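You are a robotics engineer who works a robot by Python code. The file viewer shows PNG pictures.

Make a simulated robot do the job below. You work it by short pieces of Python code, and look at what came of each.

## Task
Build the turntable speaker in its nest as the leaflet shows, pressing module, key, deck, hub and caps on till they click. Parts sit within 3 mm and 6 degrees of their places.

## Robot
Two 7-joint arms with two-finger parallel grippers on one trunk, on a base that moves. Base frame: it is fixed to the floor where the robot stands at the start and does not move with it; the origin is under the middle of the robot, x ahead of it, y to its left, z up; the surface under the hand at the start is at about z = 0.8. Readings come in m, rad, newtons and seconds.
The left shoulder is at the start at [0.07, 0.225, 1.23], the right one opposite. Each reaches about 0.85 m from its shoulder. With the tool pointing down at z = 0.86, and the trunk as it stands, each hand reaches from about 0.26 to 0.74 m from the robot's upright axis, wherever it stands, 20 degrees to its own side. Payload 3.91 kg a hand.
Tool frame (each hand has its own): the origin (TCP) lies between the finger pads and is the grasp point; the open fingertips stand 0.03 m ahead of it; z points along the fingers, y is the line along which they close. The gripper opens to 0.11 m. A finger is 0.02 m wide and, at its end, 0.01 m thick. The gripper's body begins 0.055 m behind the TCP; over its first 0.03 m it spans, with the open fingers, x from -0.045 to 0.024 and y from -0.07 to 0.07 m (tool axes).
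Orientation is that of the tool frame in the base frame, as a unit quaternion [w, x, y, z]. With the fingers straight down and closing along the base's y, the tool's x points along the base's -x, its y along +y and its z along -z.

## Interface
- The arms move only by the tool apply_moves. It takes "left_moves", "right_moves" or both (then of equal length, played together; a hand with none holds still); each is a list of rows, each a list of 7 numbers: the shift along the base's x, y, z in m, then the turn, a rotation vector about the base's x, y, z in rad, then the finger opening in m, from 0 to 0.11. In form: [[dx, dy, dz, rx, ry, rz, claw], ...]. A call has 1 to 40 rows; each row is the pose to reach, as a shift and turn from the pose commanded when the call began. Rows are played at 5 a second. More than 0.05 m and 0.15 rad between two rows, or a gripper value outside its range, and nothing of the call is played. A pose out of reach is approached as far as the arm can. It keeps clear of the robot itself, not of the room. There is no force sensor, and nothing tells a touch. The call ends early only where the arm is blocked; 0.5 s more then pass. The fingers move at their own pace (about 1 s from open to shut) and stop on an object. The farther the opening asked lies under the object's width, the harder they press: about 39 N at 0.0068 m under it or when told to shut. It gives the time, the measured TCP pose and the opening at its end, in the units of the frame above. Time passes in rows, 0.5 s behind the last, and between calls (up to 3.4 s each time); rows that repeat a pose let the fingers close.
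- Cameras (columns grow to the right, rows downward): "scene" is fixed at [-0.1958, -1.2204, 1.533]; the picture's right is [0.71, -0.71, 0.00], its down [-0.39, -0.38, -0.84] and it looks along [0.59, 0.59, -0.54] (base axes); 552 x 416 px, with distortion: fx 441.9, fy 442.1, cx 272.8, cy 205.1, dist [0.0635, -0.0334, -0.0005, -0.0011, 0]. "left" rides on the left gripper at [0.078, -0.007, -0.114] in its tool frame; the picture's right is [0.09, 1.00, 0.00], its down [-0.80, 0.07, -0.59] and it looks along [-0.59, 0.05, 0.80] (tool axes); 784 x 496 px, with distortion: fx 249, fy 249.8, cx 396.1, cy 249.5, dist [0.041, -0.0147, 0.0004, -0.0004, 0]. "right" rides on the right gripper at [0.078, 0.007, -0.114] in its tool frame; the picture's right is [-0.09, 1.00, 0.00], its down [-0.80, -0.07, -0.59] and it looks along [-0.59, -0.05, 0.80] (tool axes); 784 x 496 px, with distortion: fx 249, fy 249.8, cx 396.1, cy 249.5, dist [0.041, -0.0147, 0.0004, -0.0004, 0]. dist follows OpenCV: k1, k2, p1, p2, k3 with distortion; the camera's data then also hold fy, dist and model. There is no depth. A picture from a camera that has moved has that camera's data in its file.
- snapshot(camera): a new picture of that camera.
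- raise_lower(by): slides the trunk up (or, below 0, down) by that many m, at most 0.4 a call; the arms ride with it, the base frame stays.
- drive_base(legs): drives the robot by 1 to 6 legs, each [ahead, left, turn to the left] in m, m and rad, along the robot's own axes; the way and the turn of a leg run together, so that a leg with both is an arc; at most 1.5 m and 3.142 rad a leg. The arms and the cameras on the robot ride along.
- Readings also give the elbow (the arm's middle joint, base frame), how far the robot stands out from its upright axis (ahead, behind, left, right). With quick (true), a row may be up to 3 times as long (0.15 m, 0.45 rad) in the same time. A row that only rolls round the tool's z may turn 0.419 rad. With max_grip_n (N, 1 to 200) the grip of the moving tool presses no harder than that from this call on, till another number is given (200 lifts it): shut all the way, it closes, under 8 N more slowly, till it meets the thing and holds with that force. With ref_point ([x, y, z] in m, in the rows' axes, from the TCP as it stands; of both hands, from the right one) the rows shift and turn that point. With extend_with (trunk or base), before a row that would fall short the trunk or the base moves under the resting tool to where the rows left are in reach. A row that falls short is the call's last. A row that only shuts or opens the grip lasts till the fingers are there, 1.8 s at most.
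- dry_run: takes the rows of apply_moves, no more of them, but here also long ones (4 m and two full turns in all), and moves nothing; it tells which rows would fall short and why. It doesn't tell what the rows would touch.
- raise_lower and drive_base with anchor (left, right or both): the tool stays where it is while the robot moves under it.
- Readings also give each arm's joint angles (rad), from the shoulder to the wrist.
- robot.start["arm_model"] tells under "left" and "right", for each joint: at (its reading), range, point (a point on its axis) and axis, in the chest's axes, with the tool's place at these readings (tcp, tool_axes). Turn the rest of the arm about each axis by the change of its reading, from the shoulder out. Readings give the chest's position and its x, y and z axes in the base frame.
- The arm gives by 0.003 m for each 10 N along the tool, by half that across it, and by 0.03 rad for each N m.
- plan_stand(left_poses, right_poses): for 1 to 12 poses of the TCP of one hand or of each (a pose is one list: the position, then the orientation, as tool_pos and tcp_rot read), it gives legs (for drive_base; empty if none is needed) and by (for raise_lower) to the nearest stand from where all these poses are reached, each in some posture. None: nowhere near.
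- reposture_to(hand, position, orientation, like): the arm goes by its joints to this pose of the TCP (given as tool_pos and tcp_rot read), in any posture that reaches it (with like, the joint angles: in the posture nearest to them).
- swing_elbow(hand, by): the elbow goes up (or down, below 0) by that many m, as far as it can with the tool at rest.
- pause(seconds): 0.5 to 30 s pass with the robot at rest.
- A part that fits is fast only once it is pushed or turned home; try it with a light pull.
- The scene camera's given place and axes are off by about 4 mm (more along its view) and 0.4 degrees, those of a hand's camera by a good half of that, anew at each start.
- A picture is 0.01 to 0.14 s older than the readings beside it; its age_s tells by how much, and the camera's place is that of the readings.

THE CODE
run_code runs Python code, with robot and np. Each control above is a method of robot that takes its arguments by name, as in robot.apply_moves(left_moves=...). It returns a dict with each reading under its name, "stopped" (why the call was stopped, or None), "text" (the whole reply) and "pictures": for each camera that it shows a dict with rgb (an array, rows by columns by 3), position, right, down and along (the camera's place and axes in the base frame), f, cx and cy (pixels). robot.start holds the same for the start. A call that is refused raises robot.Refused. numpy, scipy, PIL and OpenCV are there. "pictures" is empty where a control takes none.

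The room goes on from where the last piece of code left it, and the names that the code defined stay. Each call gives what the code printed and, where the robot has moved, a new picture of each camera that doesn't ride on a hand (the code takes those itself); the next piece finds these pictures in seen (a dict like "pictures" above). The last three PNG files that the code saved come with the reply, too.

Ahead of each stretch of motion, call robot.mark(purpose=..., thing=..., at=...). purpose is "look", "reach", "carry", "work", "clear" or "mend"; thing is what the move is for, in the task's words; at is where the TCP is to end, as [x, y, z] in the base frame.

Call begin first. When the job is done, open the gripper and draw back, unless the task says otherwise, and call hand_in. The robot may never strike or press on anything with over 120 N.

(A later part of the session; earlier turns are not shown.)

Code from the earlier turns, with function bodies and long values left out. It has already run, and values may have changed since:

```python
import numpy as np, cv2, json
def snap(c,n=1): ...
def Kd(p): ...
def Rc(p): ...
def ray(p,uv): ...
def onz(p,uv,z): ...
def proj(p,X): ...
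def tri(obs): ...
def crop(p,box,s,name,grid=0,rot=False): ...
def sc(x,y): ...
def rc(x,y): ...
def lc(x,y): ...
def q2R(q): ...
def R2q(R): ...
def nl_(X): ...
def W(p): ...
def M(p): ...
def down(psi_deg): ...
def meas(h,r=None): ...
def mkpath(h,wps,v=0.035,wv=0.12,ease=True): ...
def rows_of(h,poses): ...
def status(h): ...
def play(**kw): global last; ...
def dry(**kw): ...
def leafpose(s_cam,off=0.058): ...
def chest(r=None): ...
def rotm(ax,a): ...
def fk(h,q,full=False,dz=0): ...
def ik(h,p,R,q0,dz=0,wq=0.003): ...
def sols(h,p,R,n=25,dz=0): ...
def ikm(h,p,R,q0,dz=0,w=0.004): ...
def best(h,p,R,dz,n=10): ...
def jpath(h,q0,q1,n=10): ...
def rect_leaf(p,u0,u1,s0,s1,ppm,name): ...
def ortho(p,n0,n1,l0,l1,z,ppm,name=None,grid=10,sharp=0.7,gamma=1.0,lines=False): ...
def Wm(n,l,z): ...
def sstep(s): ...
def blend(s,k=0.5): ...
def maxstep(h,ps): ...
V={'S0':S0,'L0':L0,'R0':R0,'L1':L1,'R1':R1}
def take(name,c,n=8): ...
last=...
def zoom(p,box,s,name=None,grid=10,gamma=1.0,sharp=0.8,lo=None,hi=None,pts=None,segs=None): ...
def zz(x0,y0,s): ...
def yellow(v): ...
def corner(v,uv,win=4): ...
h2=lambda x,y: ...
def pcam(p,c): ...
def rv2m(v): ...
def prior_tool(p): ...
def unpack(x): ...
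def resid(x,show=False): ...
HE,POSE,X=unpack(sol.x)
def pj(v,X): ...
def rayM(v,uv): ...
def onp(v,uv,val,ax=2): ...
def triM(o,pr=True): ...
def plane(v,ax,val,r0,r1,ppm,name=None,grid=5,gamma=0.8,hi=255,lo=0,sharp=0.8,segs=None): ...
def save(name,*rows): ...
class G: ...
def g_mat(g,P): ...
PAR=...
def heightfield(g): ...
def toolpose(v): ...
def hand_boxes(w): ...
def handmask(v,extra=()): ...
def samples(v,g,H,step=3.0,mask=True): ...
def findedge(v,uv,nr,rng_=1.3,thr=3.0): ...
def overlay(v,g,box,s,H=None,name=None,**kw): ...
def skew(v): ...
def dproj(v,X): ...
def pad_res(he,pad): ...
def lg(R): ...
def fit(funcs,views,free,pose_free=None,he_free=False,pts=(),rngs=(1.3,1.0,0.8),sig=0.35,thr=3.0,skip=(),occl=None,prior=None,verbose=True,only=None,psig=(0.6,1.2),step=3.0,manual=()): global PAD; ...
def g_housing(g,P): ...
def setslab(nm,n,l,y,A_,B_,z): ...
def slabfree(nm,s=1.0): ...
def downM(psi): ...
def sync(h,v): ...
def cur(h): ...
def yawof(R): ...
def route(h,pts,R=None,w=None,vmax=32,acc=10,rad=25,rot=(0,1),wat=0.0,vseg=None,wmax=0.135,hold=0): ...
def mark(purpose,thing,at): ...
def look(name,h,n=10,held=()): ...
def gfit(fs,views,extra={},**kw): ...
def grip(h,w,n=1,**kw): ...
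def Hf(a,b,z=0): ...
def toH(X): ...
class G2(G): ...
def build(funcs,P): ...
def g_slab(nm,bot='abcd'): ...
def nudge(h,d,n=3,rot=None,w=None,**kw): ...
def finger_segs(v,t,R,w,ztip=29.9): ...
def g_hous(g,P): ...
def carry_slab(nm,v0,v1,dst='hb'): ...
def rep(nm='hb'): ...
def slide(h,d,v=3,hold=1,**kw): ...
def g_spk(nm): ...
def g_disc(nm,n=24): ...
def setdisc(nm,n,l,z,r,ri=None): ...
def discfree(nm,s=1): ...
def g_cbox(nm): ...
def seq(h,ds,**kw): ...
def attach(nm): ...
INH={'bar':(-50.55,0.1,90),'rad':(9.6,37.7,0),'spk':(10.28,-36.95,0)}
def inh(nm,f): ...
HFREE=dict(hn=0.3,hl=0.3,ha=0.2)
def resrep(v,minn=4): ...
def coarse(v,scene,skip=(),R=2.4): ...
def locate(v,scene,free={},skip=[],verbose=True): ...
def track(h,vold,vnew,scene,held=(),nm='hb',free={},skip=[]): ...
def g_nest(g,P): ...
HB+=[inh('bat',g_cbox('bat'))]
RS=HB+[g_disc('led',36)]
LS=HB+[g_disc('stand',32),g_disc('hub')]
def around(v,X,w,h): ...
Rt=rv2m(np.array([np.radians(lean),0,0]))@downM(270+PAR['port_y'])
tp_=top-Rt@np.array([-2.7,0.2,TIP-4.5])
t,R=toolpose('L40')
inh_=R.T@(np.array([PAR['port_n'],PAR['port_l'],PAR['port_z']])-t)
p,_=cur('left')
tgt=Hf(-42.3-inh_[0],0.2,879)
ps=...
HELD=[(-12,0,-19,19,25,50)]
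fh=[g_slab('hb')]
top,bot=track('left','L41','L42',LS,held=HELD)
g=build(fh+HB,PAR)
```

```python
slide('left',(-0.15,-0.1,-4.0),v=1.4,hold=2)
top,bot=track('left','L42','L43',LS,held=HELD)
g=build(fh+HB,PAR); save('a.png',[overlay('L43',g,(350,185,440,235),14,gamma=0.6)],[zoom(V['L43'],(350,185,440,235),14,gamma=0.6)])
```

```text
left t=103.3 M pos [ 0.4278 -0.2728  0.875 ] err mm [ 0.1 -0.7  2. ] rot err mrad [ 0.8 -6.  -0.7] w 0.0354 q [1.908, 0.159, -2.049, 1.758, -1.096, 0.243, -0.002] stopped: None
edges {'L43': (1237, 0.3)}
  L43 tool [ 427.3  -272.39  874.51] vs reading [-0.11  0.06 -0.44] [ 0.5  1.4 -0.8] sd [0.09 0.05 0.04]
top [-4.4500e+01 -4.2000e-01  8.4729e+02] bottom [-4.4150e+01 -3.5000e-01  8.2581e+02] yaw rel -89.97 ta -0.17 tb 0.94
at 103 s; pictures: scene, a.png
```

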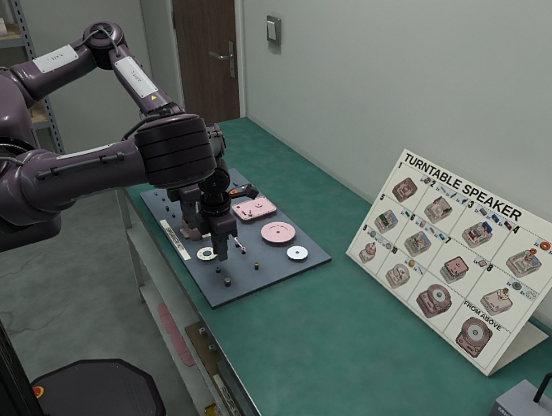

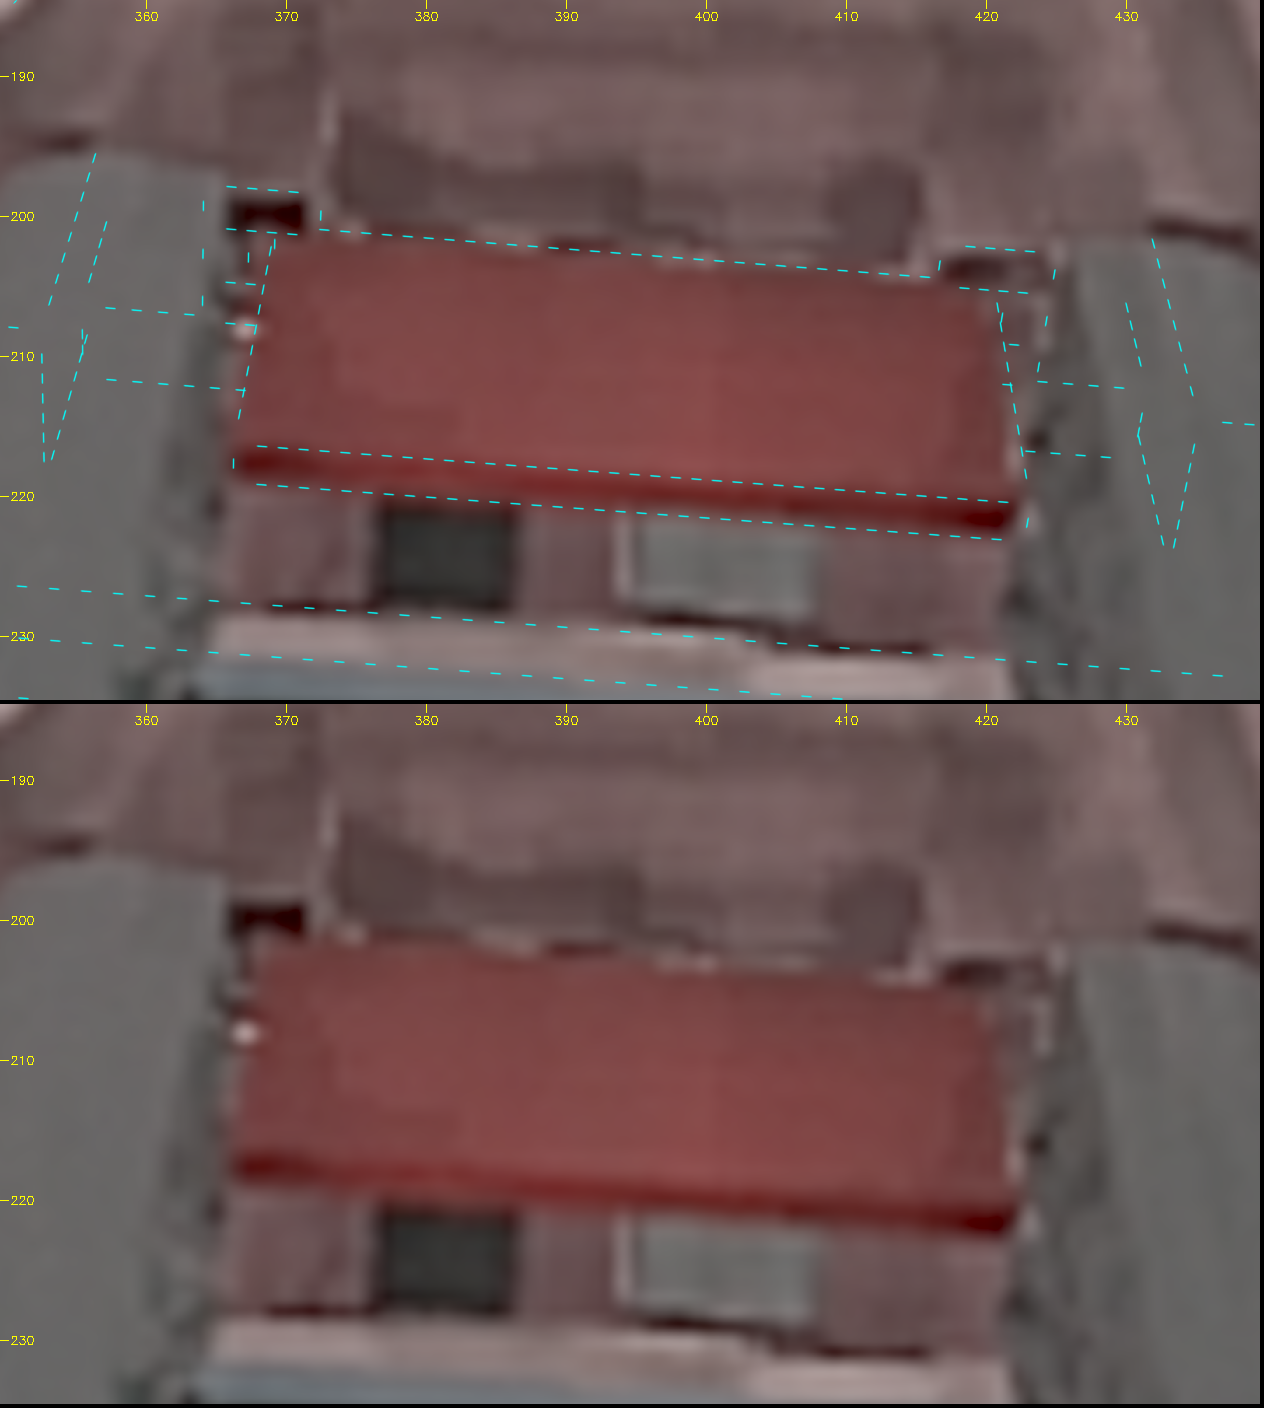

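```python
slide('left',(0.25,0.2,869.5-toolpose('L43')[0][2]),v=2,hold=1)
top,bot=track('left','L43','L44',LS,held=HELD)
if abs(toolpose('L44')[0][2]-869.5)<1.0:
    mark('clear','port board',cur('left')[0]); grip('left',41.5)
    look('L45','left'); locate('L45',LS,HFREE)
    c=Hf(-44.8,0,835.3); PAR.update(port_n=c[0],port_l=c[1],port_z=835.3,port_y=-90+PAR['ha'],port_ta=0,port_tb=2)
    fit([g_slab('port')],['L45'],dict(port_n=0.7,port_l=0.7,port_z=0.7,port_tb=2),pose_free=[],step=1.5,thr=1.5,occl=HB+[g_slab('port')],rngs=(2,1.2,1)); rep('port')
    g=build([g_slab('port')]+HB,PAR); save('a.png',[overlay('L45',g,(350,185,440,235),14,gamma=0.6)],[zoom(V['L45'],(350,185,440,235),14,gamma=0.6)])
```

```text
left t=104.2 M pos [ 0.4263 -0.272   0.8695] err mm [-1.7 -0.2  1.6] rot err mrad [ 0.8 -6.  -0.7] w 0.0354 q [1.897, 0.157, -2.056, 1.756, -1.091, 0.232, -0.003] stopped: None
edges {'L44': (1268, 0.33)}
  L44 tool [ 427.25 -271.97  869.49] vs reading [ 0.93 -0.13  0.13] [0.3 2.2 1.4] sd [0.09 0.05 0.04]
top [-4.4580e+01 -2.0000e-02  8.4228e+02] bottom [-4.425e+01  4.000e-02  8.208e+02] yaw rel -89.90 ta -0.14 tb 0.89
left t=104.9 M pos [ 0.4263 -0.2729  0.8688] err mm [-1.6 -1.   0.9] rot err mrad [ 2.5 -3.7 -0.7] w 0.0416 q [1.895, 0.154, -2.056, 1.751, -1.091, 0.234, -0.005] stopped: None
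edges {'L45': (1307, 0.3)}
hn=469.43(0.05)  hl=-272.47(0.05)  ha=-0.35(0.03)
  L45 tool [ 427.24 -272.52  868.73] vs reading [ 0.74  0.1  -0.04] [-0.1 -0.1 -0.9] sd [0.12 0.09 0.05]
edges {'L45': (107, 0.27)}
port_n=424.45(0.29)  port_l=-272.23(0.12)  port_z=835.76(0.53)  port_tb=2.99(0.56)
top [-4.4980e+01 -3.0000e-02  8.3576e+02] bottom [-4.3860e+01 -3.0000e-02  8.1431e+02] yaw rel -90.00 ta 0.00 tb 2.99
at 105 s; pictures: scene, a.png
```

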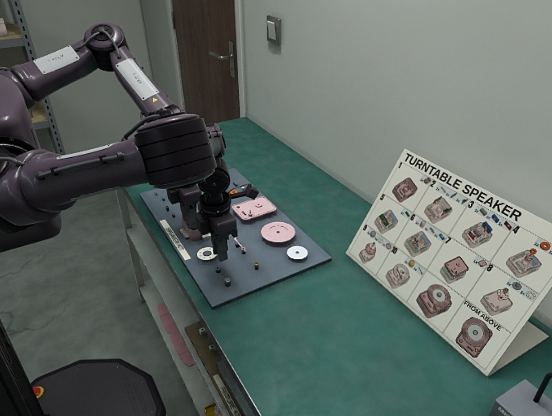

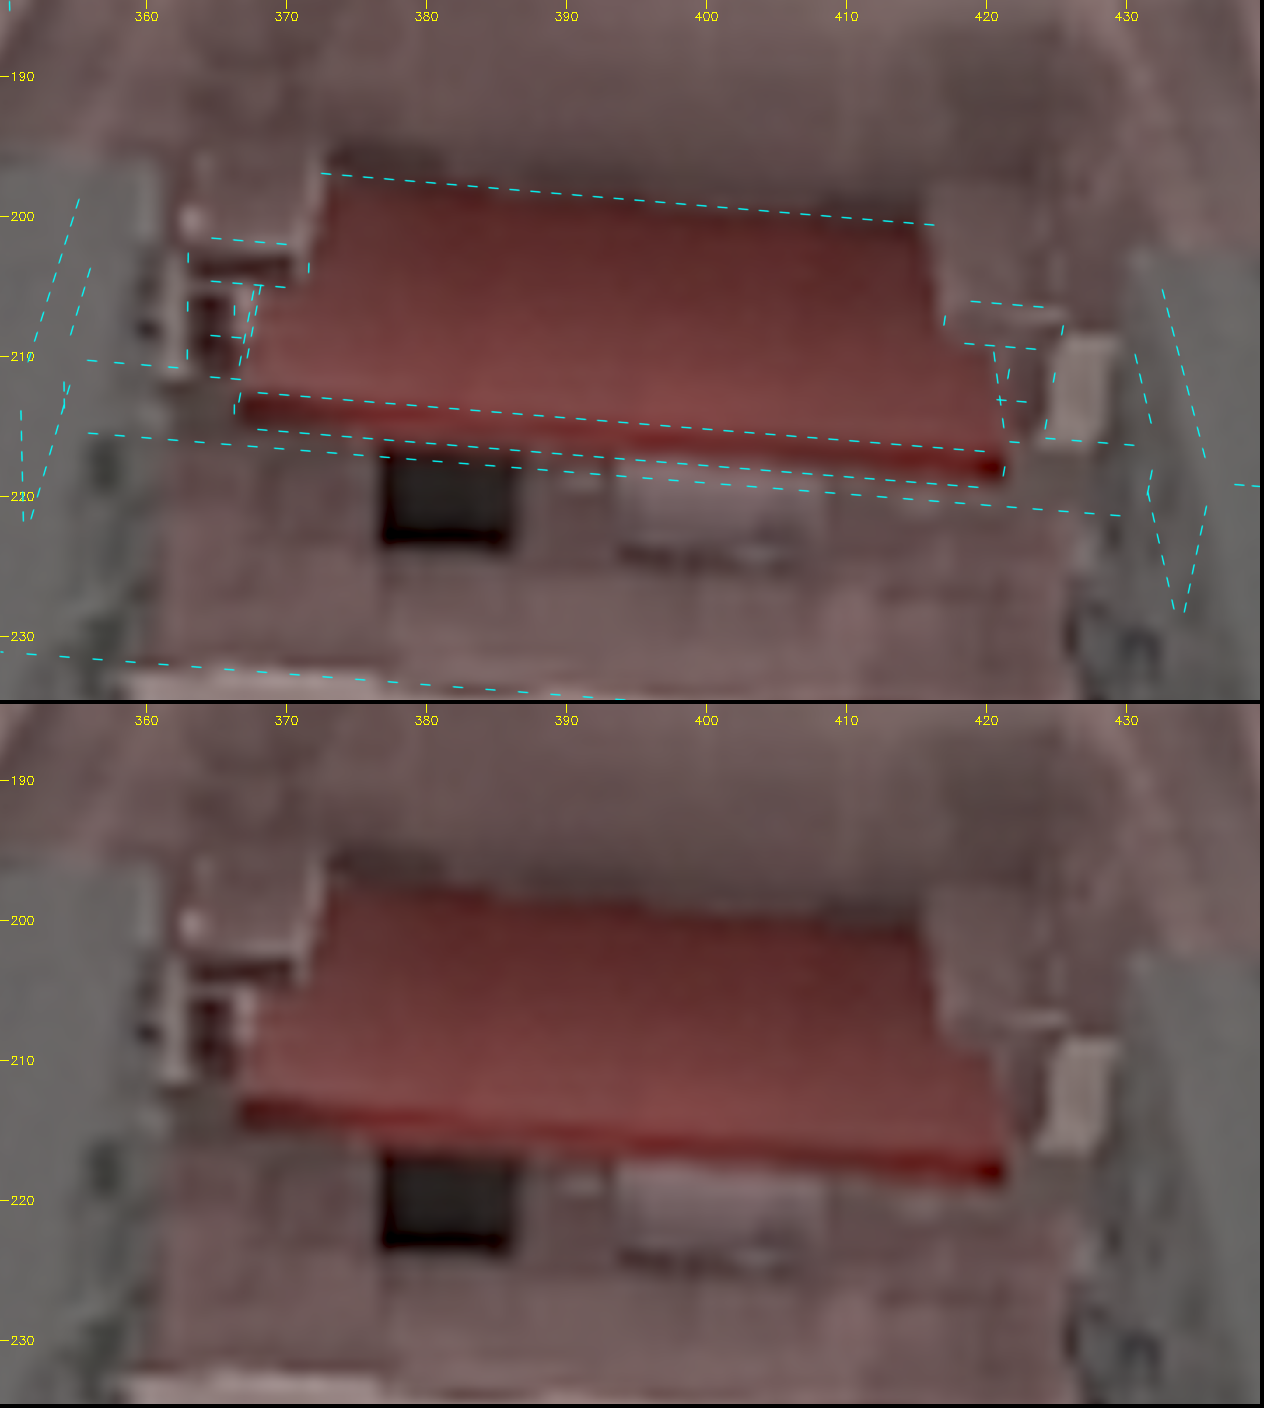

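```python
attach('port'); HB=HB+[inh('port',g_slab('port'))]
print(sorted(V.keys()))
for v in ['L0','L1','L28','L33','L38','L39','L45']:
    t,R=toolpose(v); print(v,np.round(t,1),np.round(lg(R@downM(180).T),3),np.round(POSE[v][0],1))
save('a.png',[zoom(V['L38'],(0,0,784,496),1.5,grid=50)],[zoom(V['L39'],(0,0,784,496),1.5,grid=50)])
save('b.png',[zoom(V['L28'],(0,0,784,496),1.5,grid=50)],[zoom(V['L33'],(0,0,784,496),1.5,grid=50)])
save('c.png',[zoom(V['L0'],(0,0,784,496),1.5,grid=50)],[zoom(V['L1'],(0,0,784,496),1.5,grid=50)])
```

```text
['L0', 'L1', 'L10', 'L11', 'L12', 'L13', 'L14', 'L15', 'L16', 'L17', 'L18', 'L19', 'L2', 'L20', 'L21', 'L22', 'L23', 'L24', 'L25', 'L26', 'L27', 'L28', 'L3', 'L33', 'L34', 'L35', 'L36', 'L37', 'L38', 'L39', 'L4', 'L40', 'L41', 'L42', 'L43', 'L44', 'L45', 'L5', 'L6', 'L7', 'L8', 'L9', 'R0', 'R1', 'R12', 'R13', 'R17', 'R2', 'R20', 'R23', 'R26', 'R27', 'R28', 'R29', 'R3', 'R30', 'R31', 'R32', 'R35', 'R38', 'R41', 'R7', 'R8', 'R9', 'S0']
L0 [ 435.9   84.9 1162.7] [ 0.000e+00  1.000e-03 -2.883e+00] [ 364.4   60.2 1272.3]
L1 [ 440.2 -302.3 1162.6] [-1.000e-03  4.000e-03 -3.136e+00] [ 364.9 -308.5 1272.2]
L28 [509.5 -40.9 872.4] [-0.001 -0.001 -0.005] [584.8 -35.6 982. ]
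L33 [508.8 -40.  859.8] [-0.004  0.001  0.004] [584.3 -33.7 969.2]
L38 [434.  -68.7 867.3] [-0.002 -0.004  1.566] [428.4   6.6 976.9]
L39 [437.  -72.7 859.5] [ 0.047 -0.044  1.566] [432.   -3.7 973.2]
L45 [ 427.2 -272.5  868.7] [ 0.003 -0.003 -0.004] [ 502.3 -267.6  978.6]
at 105 s; pictures: a.png, b.png, c.png
```

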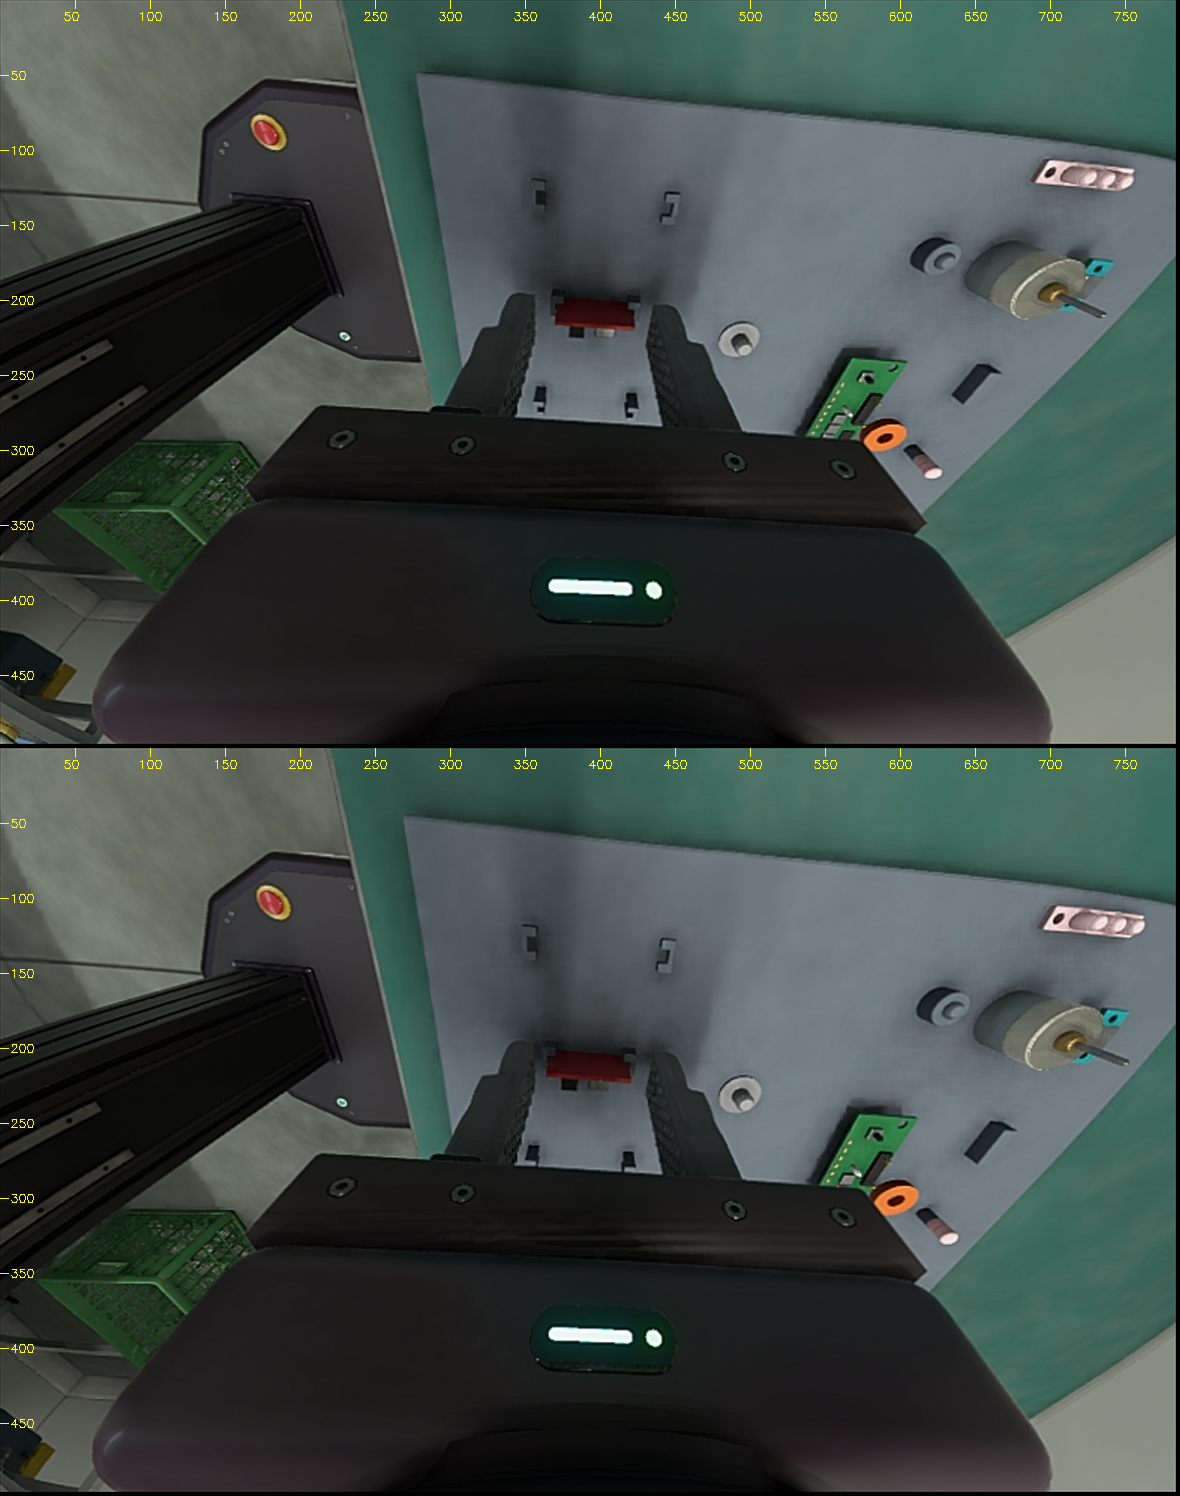

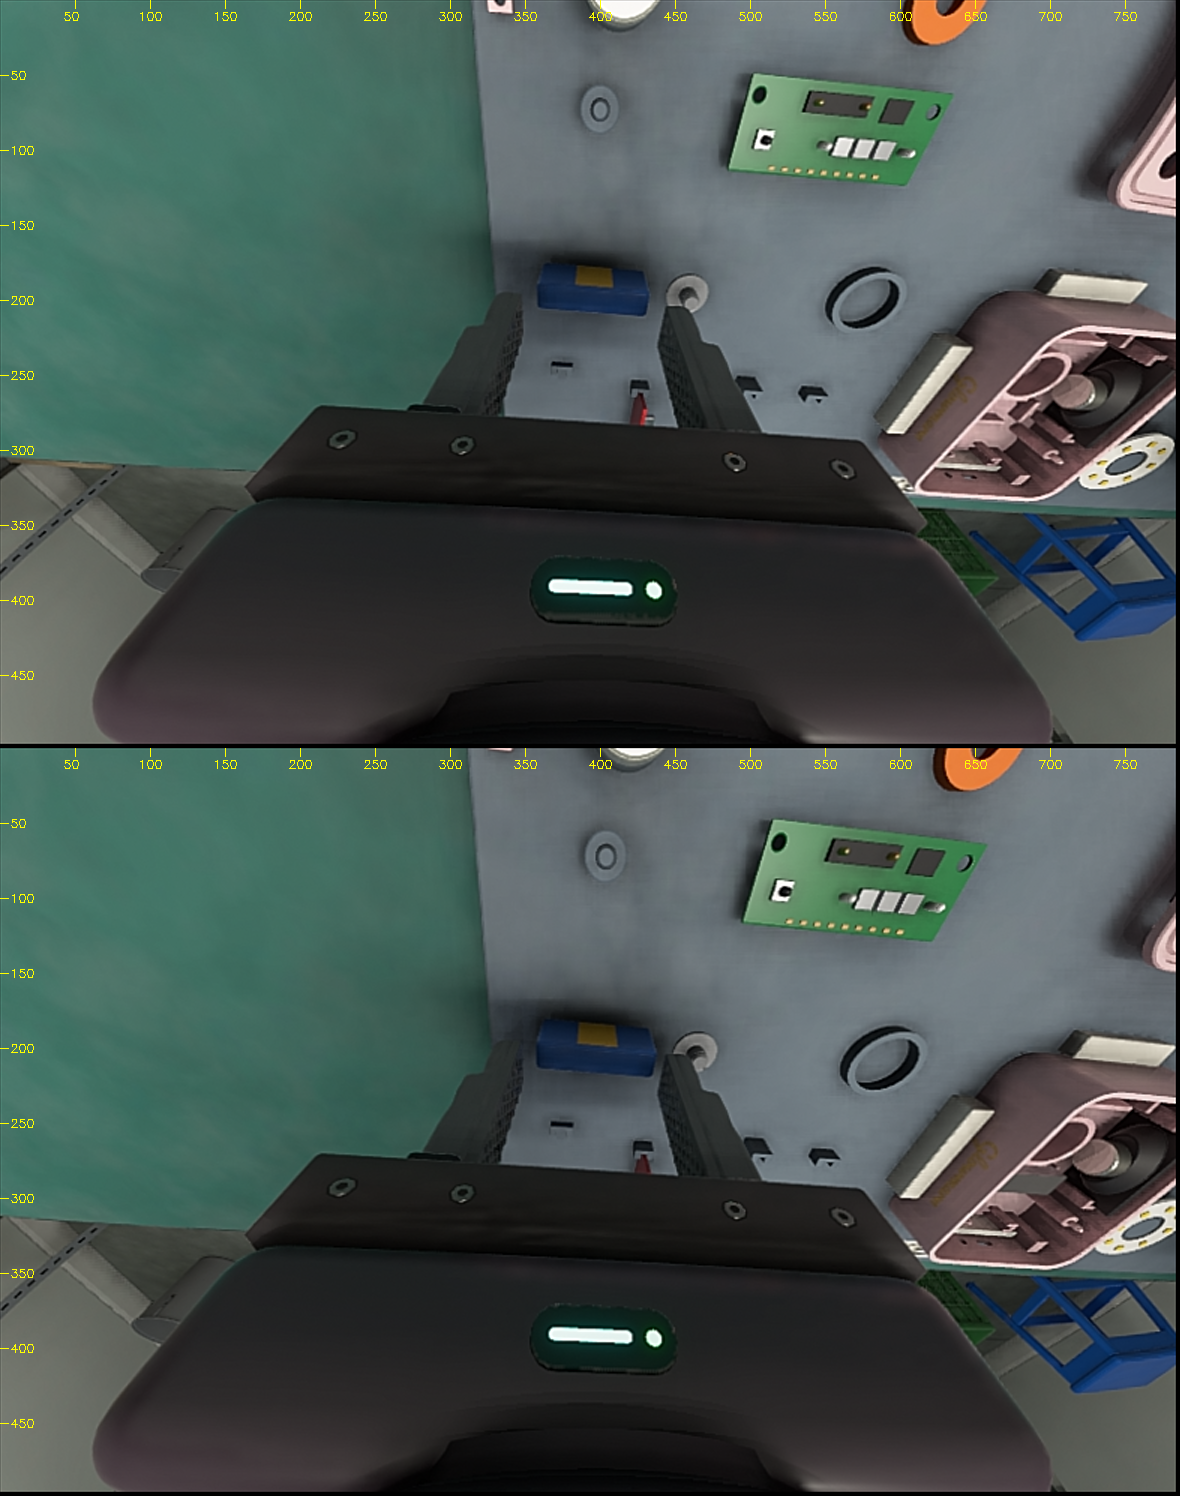

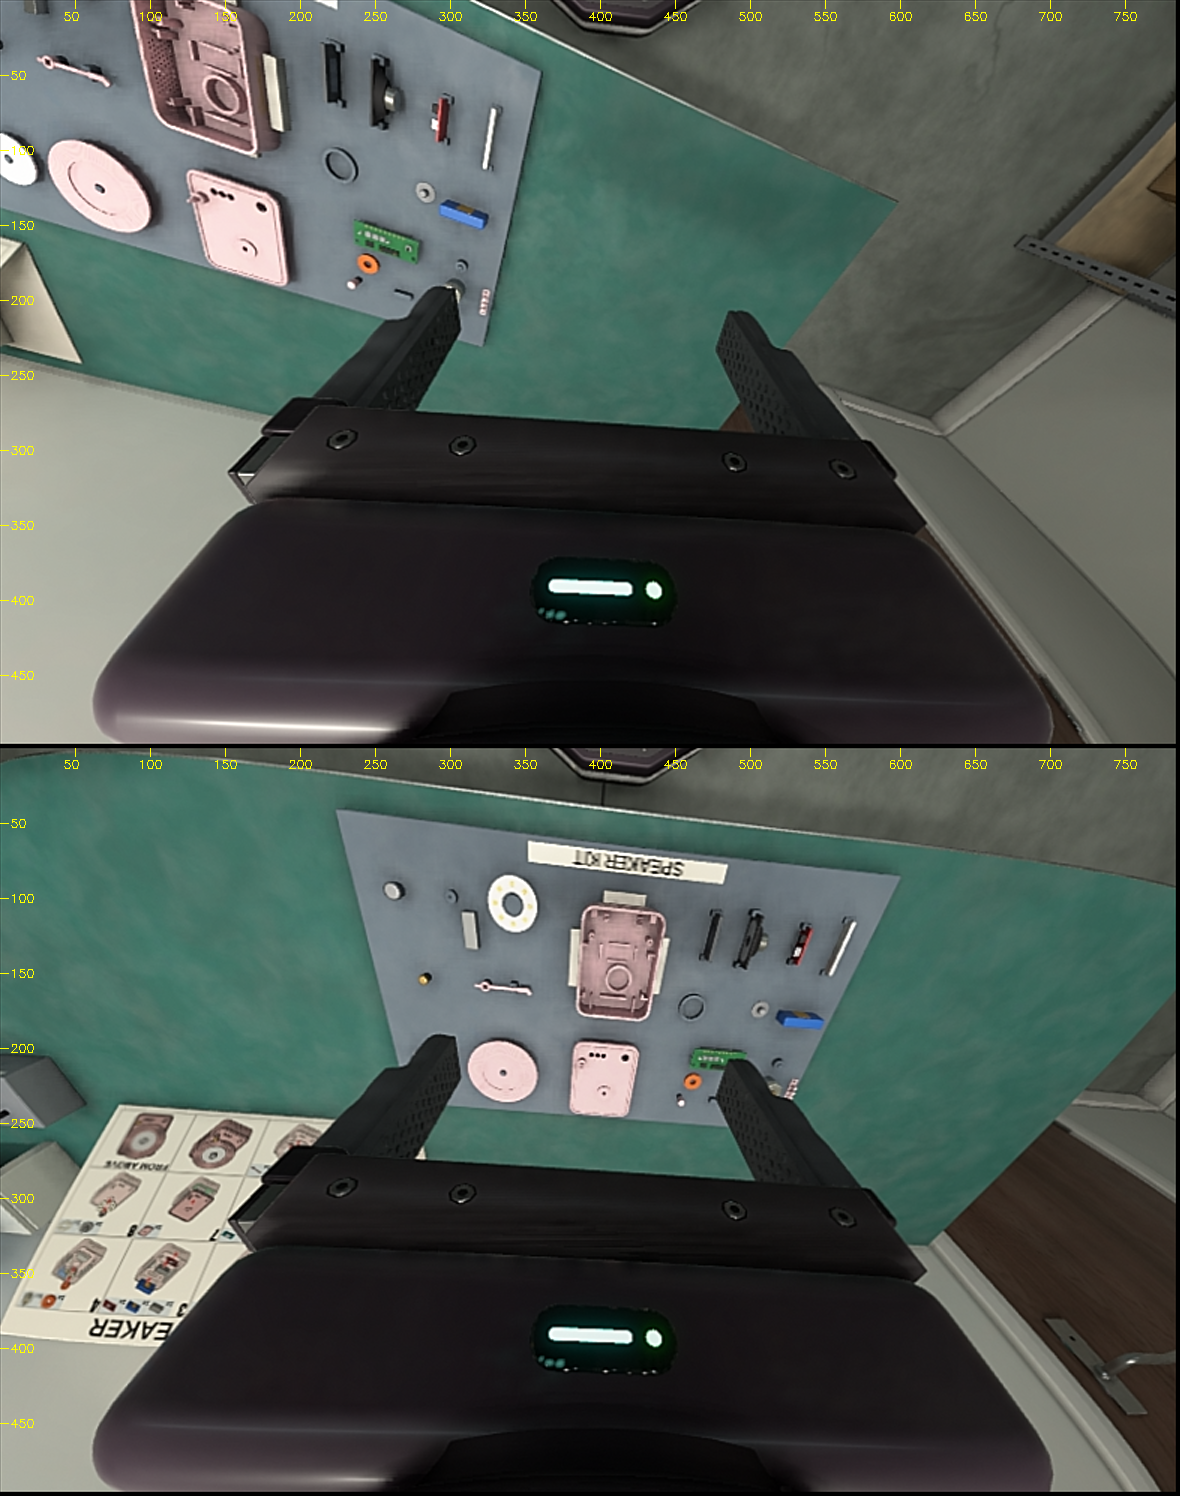

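```python
save('a.png',[zoom(V['L38'],(630,95,780,235),7,grid=10)])
save('b.png',[zoom(V['L39'],(630,95,780,235),7,grid=10)])
save('c.png',[zoom(V['L28'],(310,0,470,60),7,grid=10)],[zoom(V['L28'],(560,0,720,60),7,grid=10)])
```

```text
at 105 s; pictures: a.png, b.png, c.png
```

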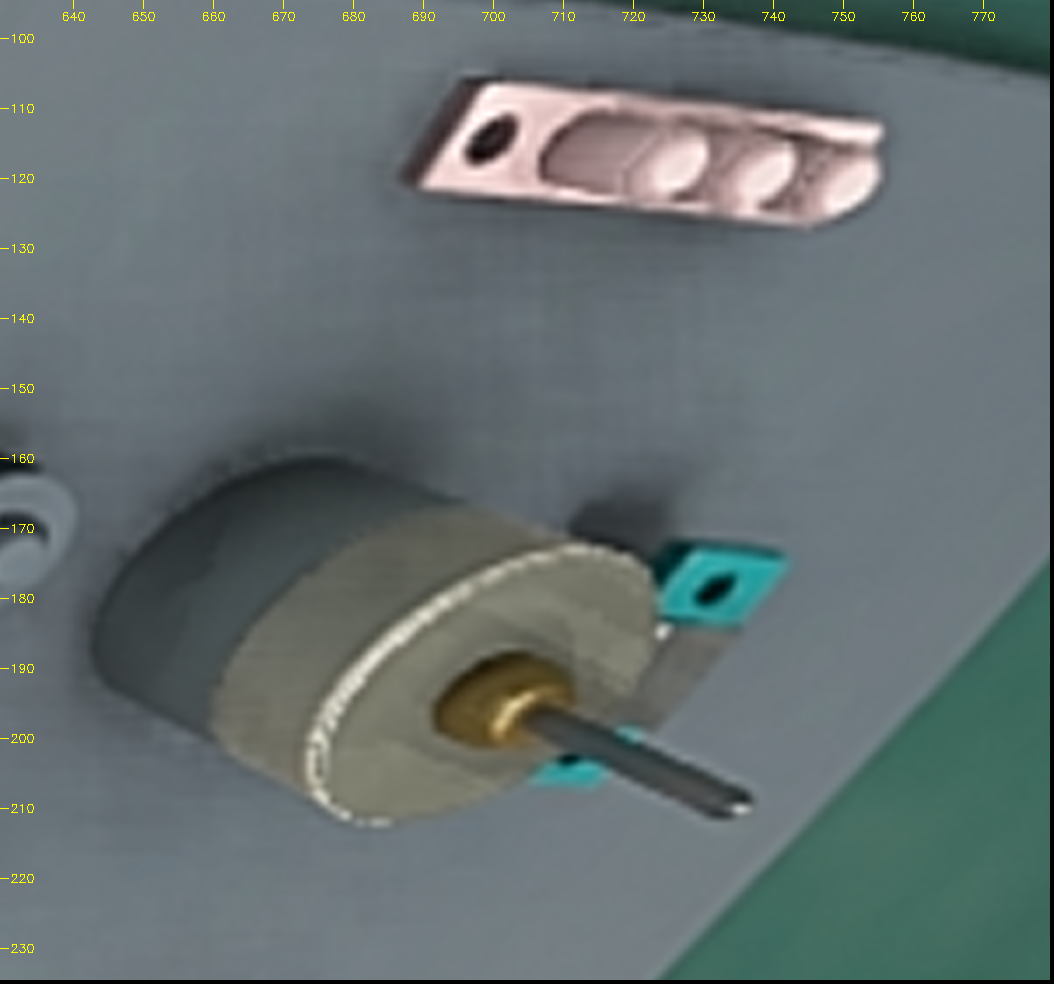

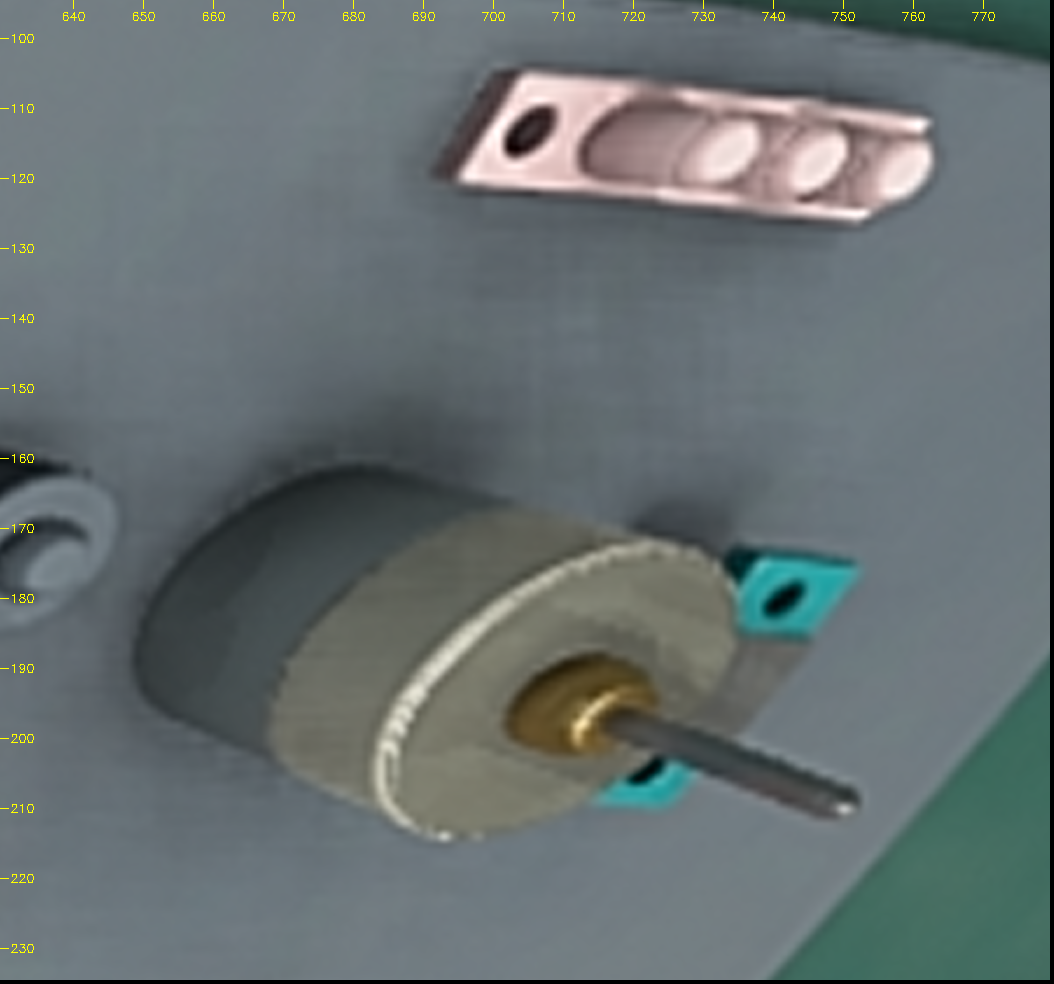

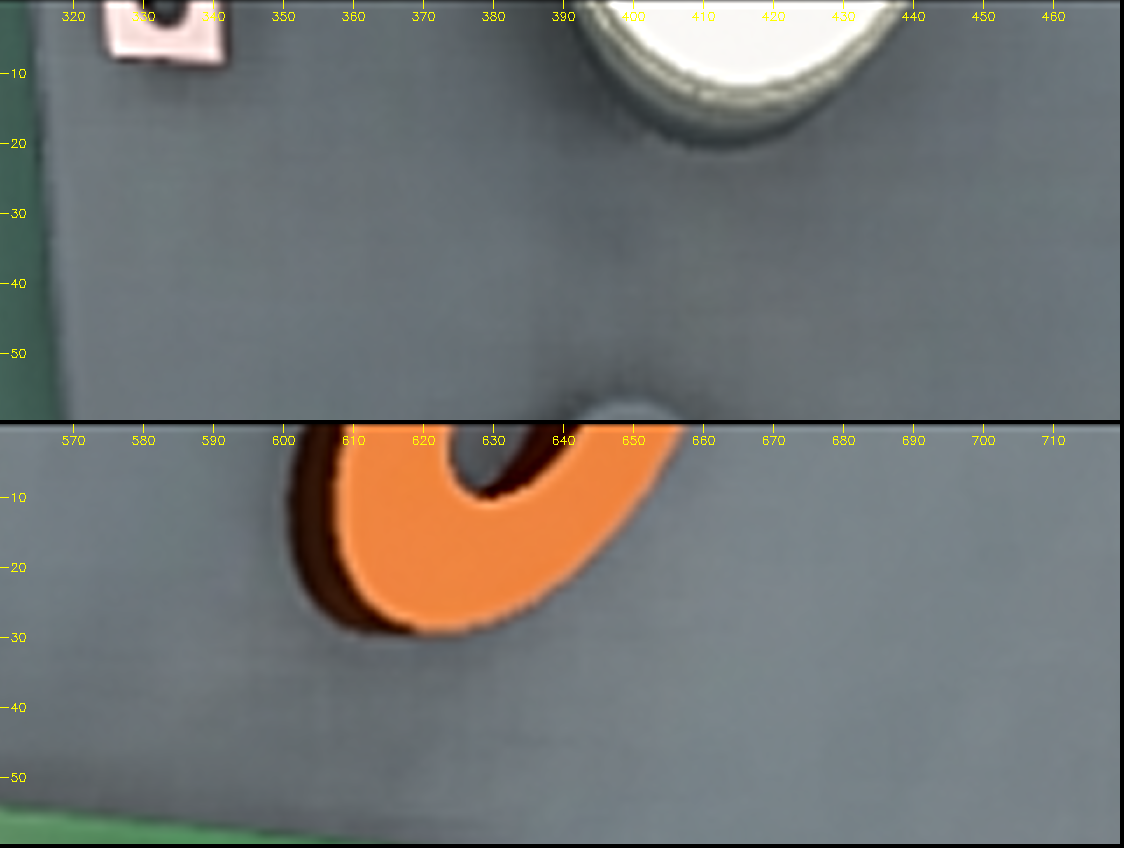

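```python
CV=[]
_samples0=samples
def samples(v,g,H,step=3.0,mask=True):
    idx,ts,uv,nr=_samples0(v,g,H,step,mask)
    ok=np.array([('@' not in g.name[i]) or g.name[i].endswith('@'+v) for i in idx],bool)
    return idx[ok],ts[ok],uv[ok],nr[ok]
_fit0=fit
def fit(funcs,views,free,*a,**k):
    CV[:]=list(views); return _fit0(funcs,views,free,*a,**k)
fit.res=_fit0.res
def ov(v,funcs,box,s,name=None,**kw):
    CV[:]=[v]; return overlay(v,build(funcs,PAR),box,s,name=name,**kw)
def camab(g,v):
    d=POSE[v][0][:2]-g.o; return np.array([g.c*d[0]+g.s*d[1],-g.s*d[0]+g.c*d[1]])
def side(g,nm,a,b,r,z0,z1,low=True,sil=True,n=10,r1=None):
    """silhouette lines and camera-facing lower arc of a cylinder"""
    for v in CV:
        d=camab(g,v)-[a,b]; D=np.linalg.norm(d); ph=np.arctan2(d[1],d[0]); al=np.arccos(min(0.999,r/max(D,1e-6)))
        if sil:
            for s_ in (1,-1):
                t=ph+s_*al; q=r if r1 is None else r1
                g.line(nm+'_sil@'+v,(a+r*np.cos(t),b+r*np.sin(t),z0),(a+q*np.cos(t),b+q*np.sin(t),z1))
        if low: g.arc(nm+'_low@'+v,a,b,z0,r,np.degrees(ph-al),np.degrees(ph+al),n)
def far(g,nm,a,b,r,z,n=10,span=80):
    for v in CV:
        d=camab(g,v)-[a,b]; ph=np.degrees(np.arctan2(d[1],d[0]))+180
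        g.arc(nm+'_far@'+v,a,b,z,r,ph-span,ph+span,n)
def g_mot(g,P,nm='mot'):
    z=P[nm+'_z']; g.frame(P[nm+'_n'],P[nm+'_l'],0,P.get(nm+'_ta',0),P.get(nm+'_tb',0),z); r=P['mot_r']; c=P['mot_c']
    side(g,nm+'_body',0,0,r,z-P['mot_H']+0.2,z-c,n=14); side(g,nm+'_mid',0,0,r,z-P['mot_m'],z,sil=False,n=14)
    far(g,nm+'_top',0,0,r-c*0.5,z-c*0.3,n=14)
    g.cyl(nm,0,0,r-c,z,edge=False)
    side(g,nm+'_bush',0,0,P['mot_rb'],z,z+P['mot_hb'],n=8); g.cyl(nm+'_bush',0,0,P['mot_rb'],z+P['mot_hb'],edge=False)
    side(g,nm+'_shaft',0,0,P['mot_rs'],z+P['mot_hb'],z+P['mot_hs']-0.5,low=False)
    far(g,nm+'_tip',0,0,P['mot_rs']*0.8,z+P['mot_hs']-0.1,n=3,span=40)
# guess from base arc
print(onp('L38',(662,178.5),809.6), onp('L38',(644,188),809.6),onp('L38',(675,160),809.6),onp('L28',(412,21),809.6))
c=np.array([612,-43.])
for z in range(826,846,2): print(z,onp('L38',(699,193),z),onp('L39',(710,193.5),z))
for z in range(844,866,2): print(z,onp('L38',(735,209.5),z),onp('L39',(750,209),z))
```

```text
[614.04 -42.69 809.6 ] [606.48 -50.05 809.6 ] [613.76 -30.34 809.6 ] [601.76 -42.63 809.6 ]
826 [625.84 -44.93 826.  ] [626.08 -44.15 826.  ]
828 [623.22 -44.25 828.  ] [623.45 -43.6  828.  ]
830 [620.61 -43.57 830.  ] [620.81 -43.05 830.  ]
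832 [617.99 -42.89 832.  ] [618.17 -42.5  832.  ]
834 [615.37 -42.2  834.  ] [615.54 -41.95 834.  ]
836 [612.76 -41.52 836.  ] [612.9 -41.4 836. ]
838 [610.14 -40.84 838.  ] [610.26 -40.85 838.  ]
840 [607.53 -40.16 840.  ] [607.63 -40.3  840.  ]
842 [604.91 -39.47 842.  ] [604.99 -39.76 842.  ]
844 [602.29 -38.79 844.  ] [602.35 -39.21 844.  ]
844 [631.73 -46.61 844.  ] [631.78 -45.58 844.  ]
846 [628.67 -45.81 846.  ] [628.69 -44.93 846.  ]
848 [625.61 -45.01 848.  ] [625.6  -44.29 848.  ]
850 [622.55 -44.21 850.  ] [622.5  -43.64 850.  ]
852 [619.49 -43.41 852.  ] [619.41 -42.99 852.  ]
854 [616.43 -42.61 854.  ] [616.32 -42.34 854.  ]
856 [613.37 -41.81 856.  ] [613.23 -41.7  856.  ]
858 [610.32 -41.01 858.  ] [610.13 -41.05 858.  ]
860 [607.26 -40.21 860.  ] [607.04 -40.4  860.  ]
862 [604.2  -39.41 862.  ] [603.95 -39.75 862.  ]
864 [601.14 -38.61 864.  ] [600.86 -39.11 864.  ]
at 105 s; pictures: none, as the robot has not moved
```

```python
PAR.update(mot_n=613.7,mot_l=-41.9,mot_z=835.3,mot_r=12,mot_c=0.8,mot_H=25.7,mot_m=11,mot_rb=3.5,mot_hb=3,mot_rs=1.25,mot_hs=20.7)
def g_motmat(g,P):
    Q=dict(P); Q['mot_H']=P['mot_z']-P['zm']; g_mot(g,Q)
fr={k:2 for k in ['mot_n','mot_l','mot_z','mot_r','mot_m','mot_rb','mot_hb','mot_rs','mot_hs']}
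fit([g_motmat],['L38','L39','L28','L33'],fr,pose_free=[],rngs=(2.5,1.5,1,1),occl=False)
save('a.png',[ov('L38',[g_motmat],(635,150,765,225),7)],[ov('L39',[g_motmat],(635,150,765,225),7)])
for v in ['L38','L39']: resrep(v,2)
```

```text
edges {'L38': (99, 0.38), 'L39': (103, 0.35), 'L28': (23, 0.63), 'L33': (17, 0.27)}
mot_n=613.83(0.06)  mot_l=-42.09(0.03)  mot_z=835.78(0.09)  mot_r=12.27(0.04)  mot_m=10.74(0.12)  mot_rb=4.07(0.06)  mot_hb=3.00(2.00)  mot_rs=1.23(0.04)  mot_hs=19.31(0.11)
mot_body_low@L38:14/0.82 mot_body_sil@L38:24/-0.09 mot_bush_low@L38:8/-0.09 mot_bush_sil@L38:2/-0.03 mot_mid_low@L38:14/-0.12 mot_shaft_sil@L38:20/-0.14 mot_tip_far@L38:3/0.14 mot_top_far@L38:14/-0.02
mot_body_low@L39:13/0.81 mot_body_sil@L39:27/-0.02 mot_bush_low@L39:8/-0.16 mot_bush_sil@L39:2/0.12 mot_mid_low@L39:14/-0.01 mot_shaft_sil@L39:22/-0.09 mot_tip_far@L39:3/0.07 mot_top_far@L39:14/-0.18
at 105 s; pictures: a.png
```

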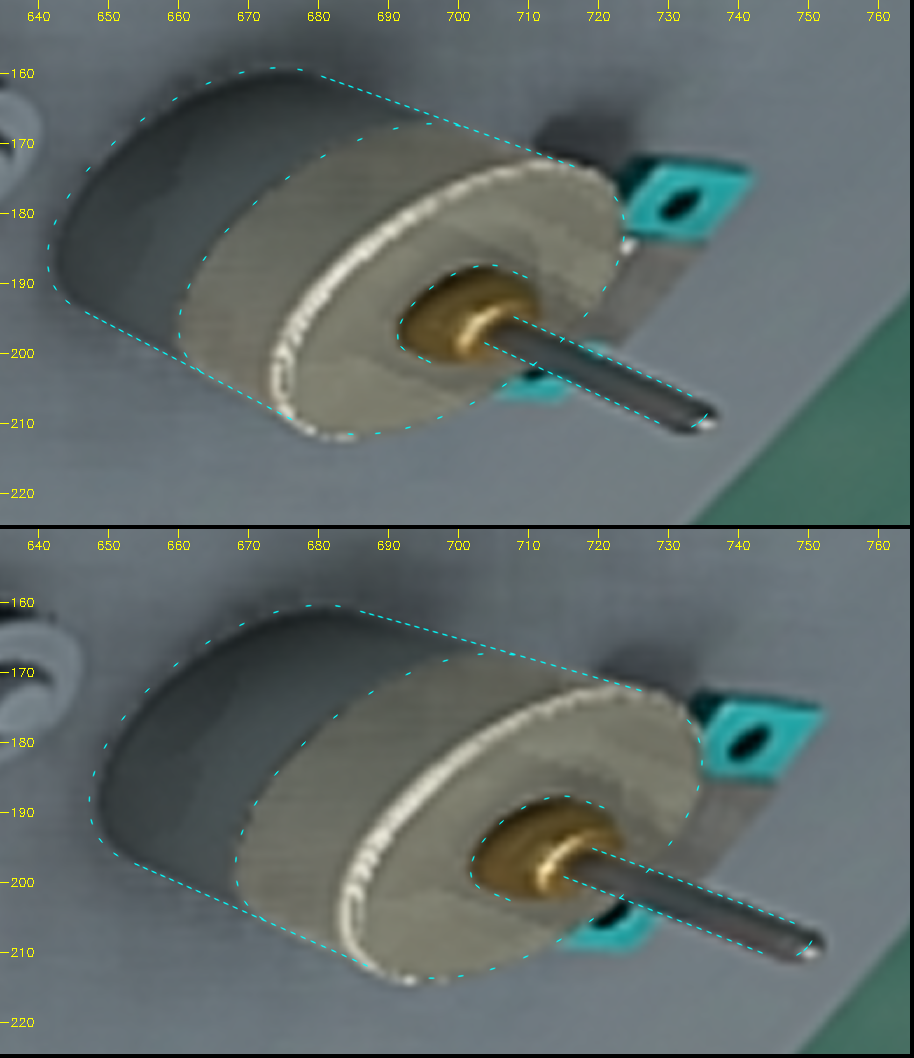

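```python
print({k:round(v,2) for k,v in PAR.items() if k.startswith(('spk','bat','wt','rad'))}); print(INH)
print({k:round(v,2) for k,v in PAR.items() if not k.startswith(('spk','bat','wt','rad','mot','hb','port','bar'))})
look('L46','left'); locate('L46',HB,HFREE)
save('a.png',[ov('L46',HB,(270,10,530,230),4.5)])
save('b.png',[zoom(V['L46'],(270,10,530,230),4.5,gamma=0.8)])
```

```text
{'spk_n': np.float64(479.87), 'spk_l': np.float64(-309.34), 'spk_y': -0.28, 'spk_A': 51.6, 'spk_B': 2.15, 'spk_z': 841.27, 'rad_n': np.float64(479.59), 'rad_l': np.float64(-234.81), 'rad_y': -0.26, 'rad_A': 43.8, 'rad_B': 3.95, 'rad_z': 839.64, 'bat_n': np.float64(514.85), 'bat_l': np.float64(-272.6), 'bat_y': 89.86, 'bat_A': 47.9, 'bat_B': 12.0, 'bat_z': 838.0, 'rad_H': 25.7, 'rad_ta': 0, 'rad_tb': 0, 'spk_H': 27.7, 'spk_ta': 0, 'spk_tb': -1.16, 'wt_n': np.float64(459.24), 'wt_l': np.float64(-270.99), 'wt_y': 89.84, 'wt_A': 36, 'wt_B': 14, 'wt_z': 827.1, 'wt_H': 13.4, 'wt_c': 0.6, 'wt_ta': 0, 'wt_tb': 0, 'bat_H': 24.4, 'bat_c': 1.25, 'bat_ta': 0, 'bat_tb': 0}
{'bar': (-50.55, 0.1, 90), 'rad': (9.6, 37.7, 0), 'spk': (10.28, -36.95, 0), 'wt': (np.float64(-10.399999999999972), np.float64(0.09999999999999165), 90.0), 'bat': (np.float64(45.399999999999956), np.float64(-2.4702462297909733e-15), 90.0), 'port': (np.float64(-44.9755376572369), np.float64(-0.03360400566584337), -90.0)}
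{'hn': 469.43, 'hl': -272.47, 'ha': -0.35, 'zf': 813.71, 't': 2.22, 'Ai': 52.87, 'Bi': 39.96, 'tw': 2.81, 'ri': 9.95, 'zr': 845.45, 'ma': 16.79, 'mb': 3.71, 'mro': 15.19, 'mri': 12.51, 'mz': 825.6, 'wa': -10.0, 'wel': 7.38, 'wb': 19.71, 'wz': 820.44, 'wd': 8.7, 'wsl': 11.82, 'ba': 38.13, 'bb': 25.66, 'bz': 825.37, 'bfl': 15.76, 'pa': -26.54, 'pb': 31.02, 'pr': 3.41, 'pz': 835.95, 'ka': -44.61, 'kb0': 27.53, 'kb1': 33.44, 'qa': -44.18, 'qd': 2.53, 'qb0': 15.16, 'qb1': 20.85, 'qz': 827.53, 'ra': 9.97, 'rh': 22.59, 'rb': 33.18, 'rz': 833.4, 'sa': 10.03, 'sh': 26.64, 'sb': -34.64, 'sz': 833.49, 'gl': 3.57, 'na': -0.0, 'nh': 29.89, 'nb0': 53.61, 'nb1': 53.58, 'nz': 823.0, 'mtn': 529.52, 'mtl': -272.76, 'mta': -0.2, 'mtA': 163.81, 'mtB': 278.86, 'zm': 809.55, 'lba': -150.64, 'lbA': 8.14, 'lbb': 0.23, 'lbB': 100.24, 'lbz': 809.83, 'ch': -0.0, 'nn': 469.82, 'nl': -272.4, 'nang': -0.24, 'sk_d': 14.93, 'sk_c': 8.33, 'sk_r': 9.04, 'led_n': 424.13, 'led_l': -387.82, 'led_z': 820.66, 'led_r': 25.15, 'led_ri': 10.96, 'stand_n': 515.08, 'stand_l': -172.63, 'stand_z': 816.52, 'stand_r': 15.94, 'stand_ri': 12.87, 'ns0': 66.48, 'nsh': 21.95, 'nz2': 817.23, 'hub_n': 511.21, 'hub_l': -87.23, 'hub_z': 811.59, 'hub_r': 9.95}
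edges {'L46': (1317, 0.31)}
hn=469.54(0.07)  hl=-272.47(0.06)  ha=-0.37(0.04)
  L46 tool [ 427.38 -272.48  868.75] vs reading [ 0.88  0.13 -0.01] [-0.5  0.6 -1.1] sd [0.14 0.1  0.05]
at 105 s; pictures: a.png, b.png
```

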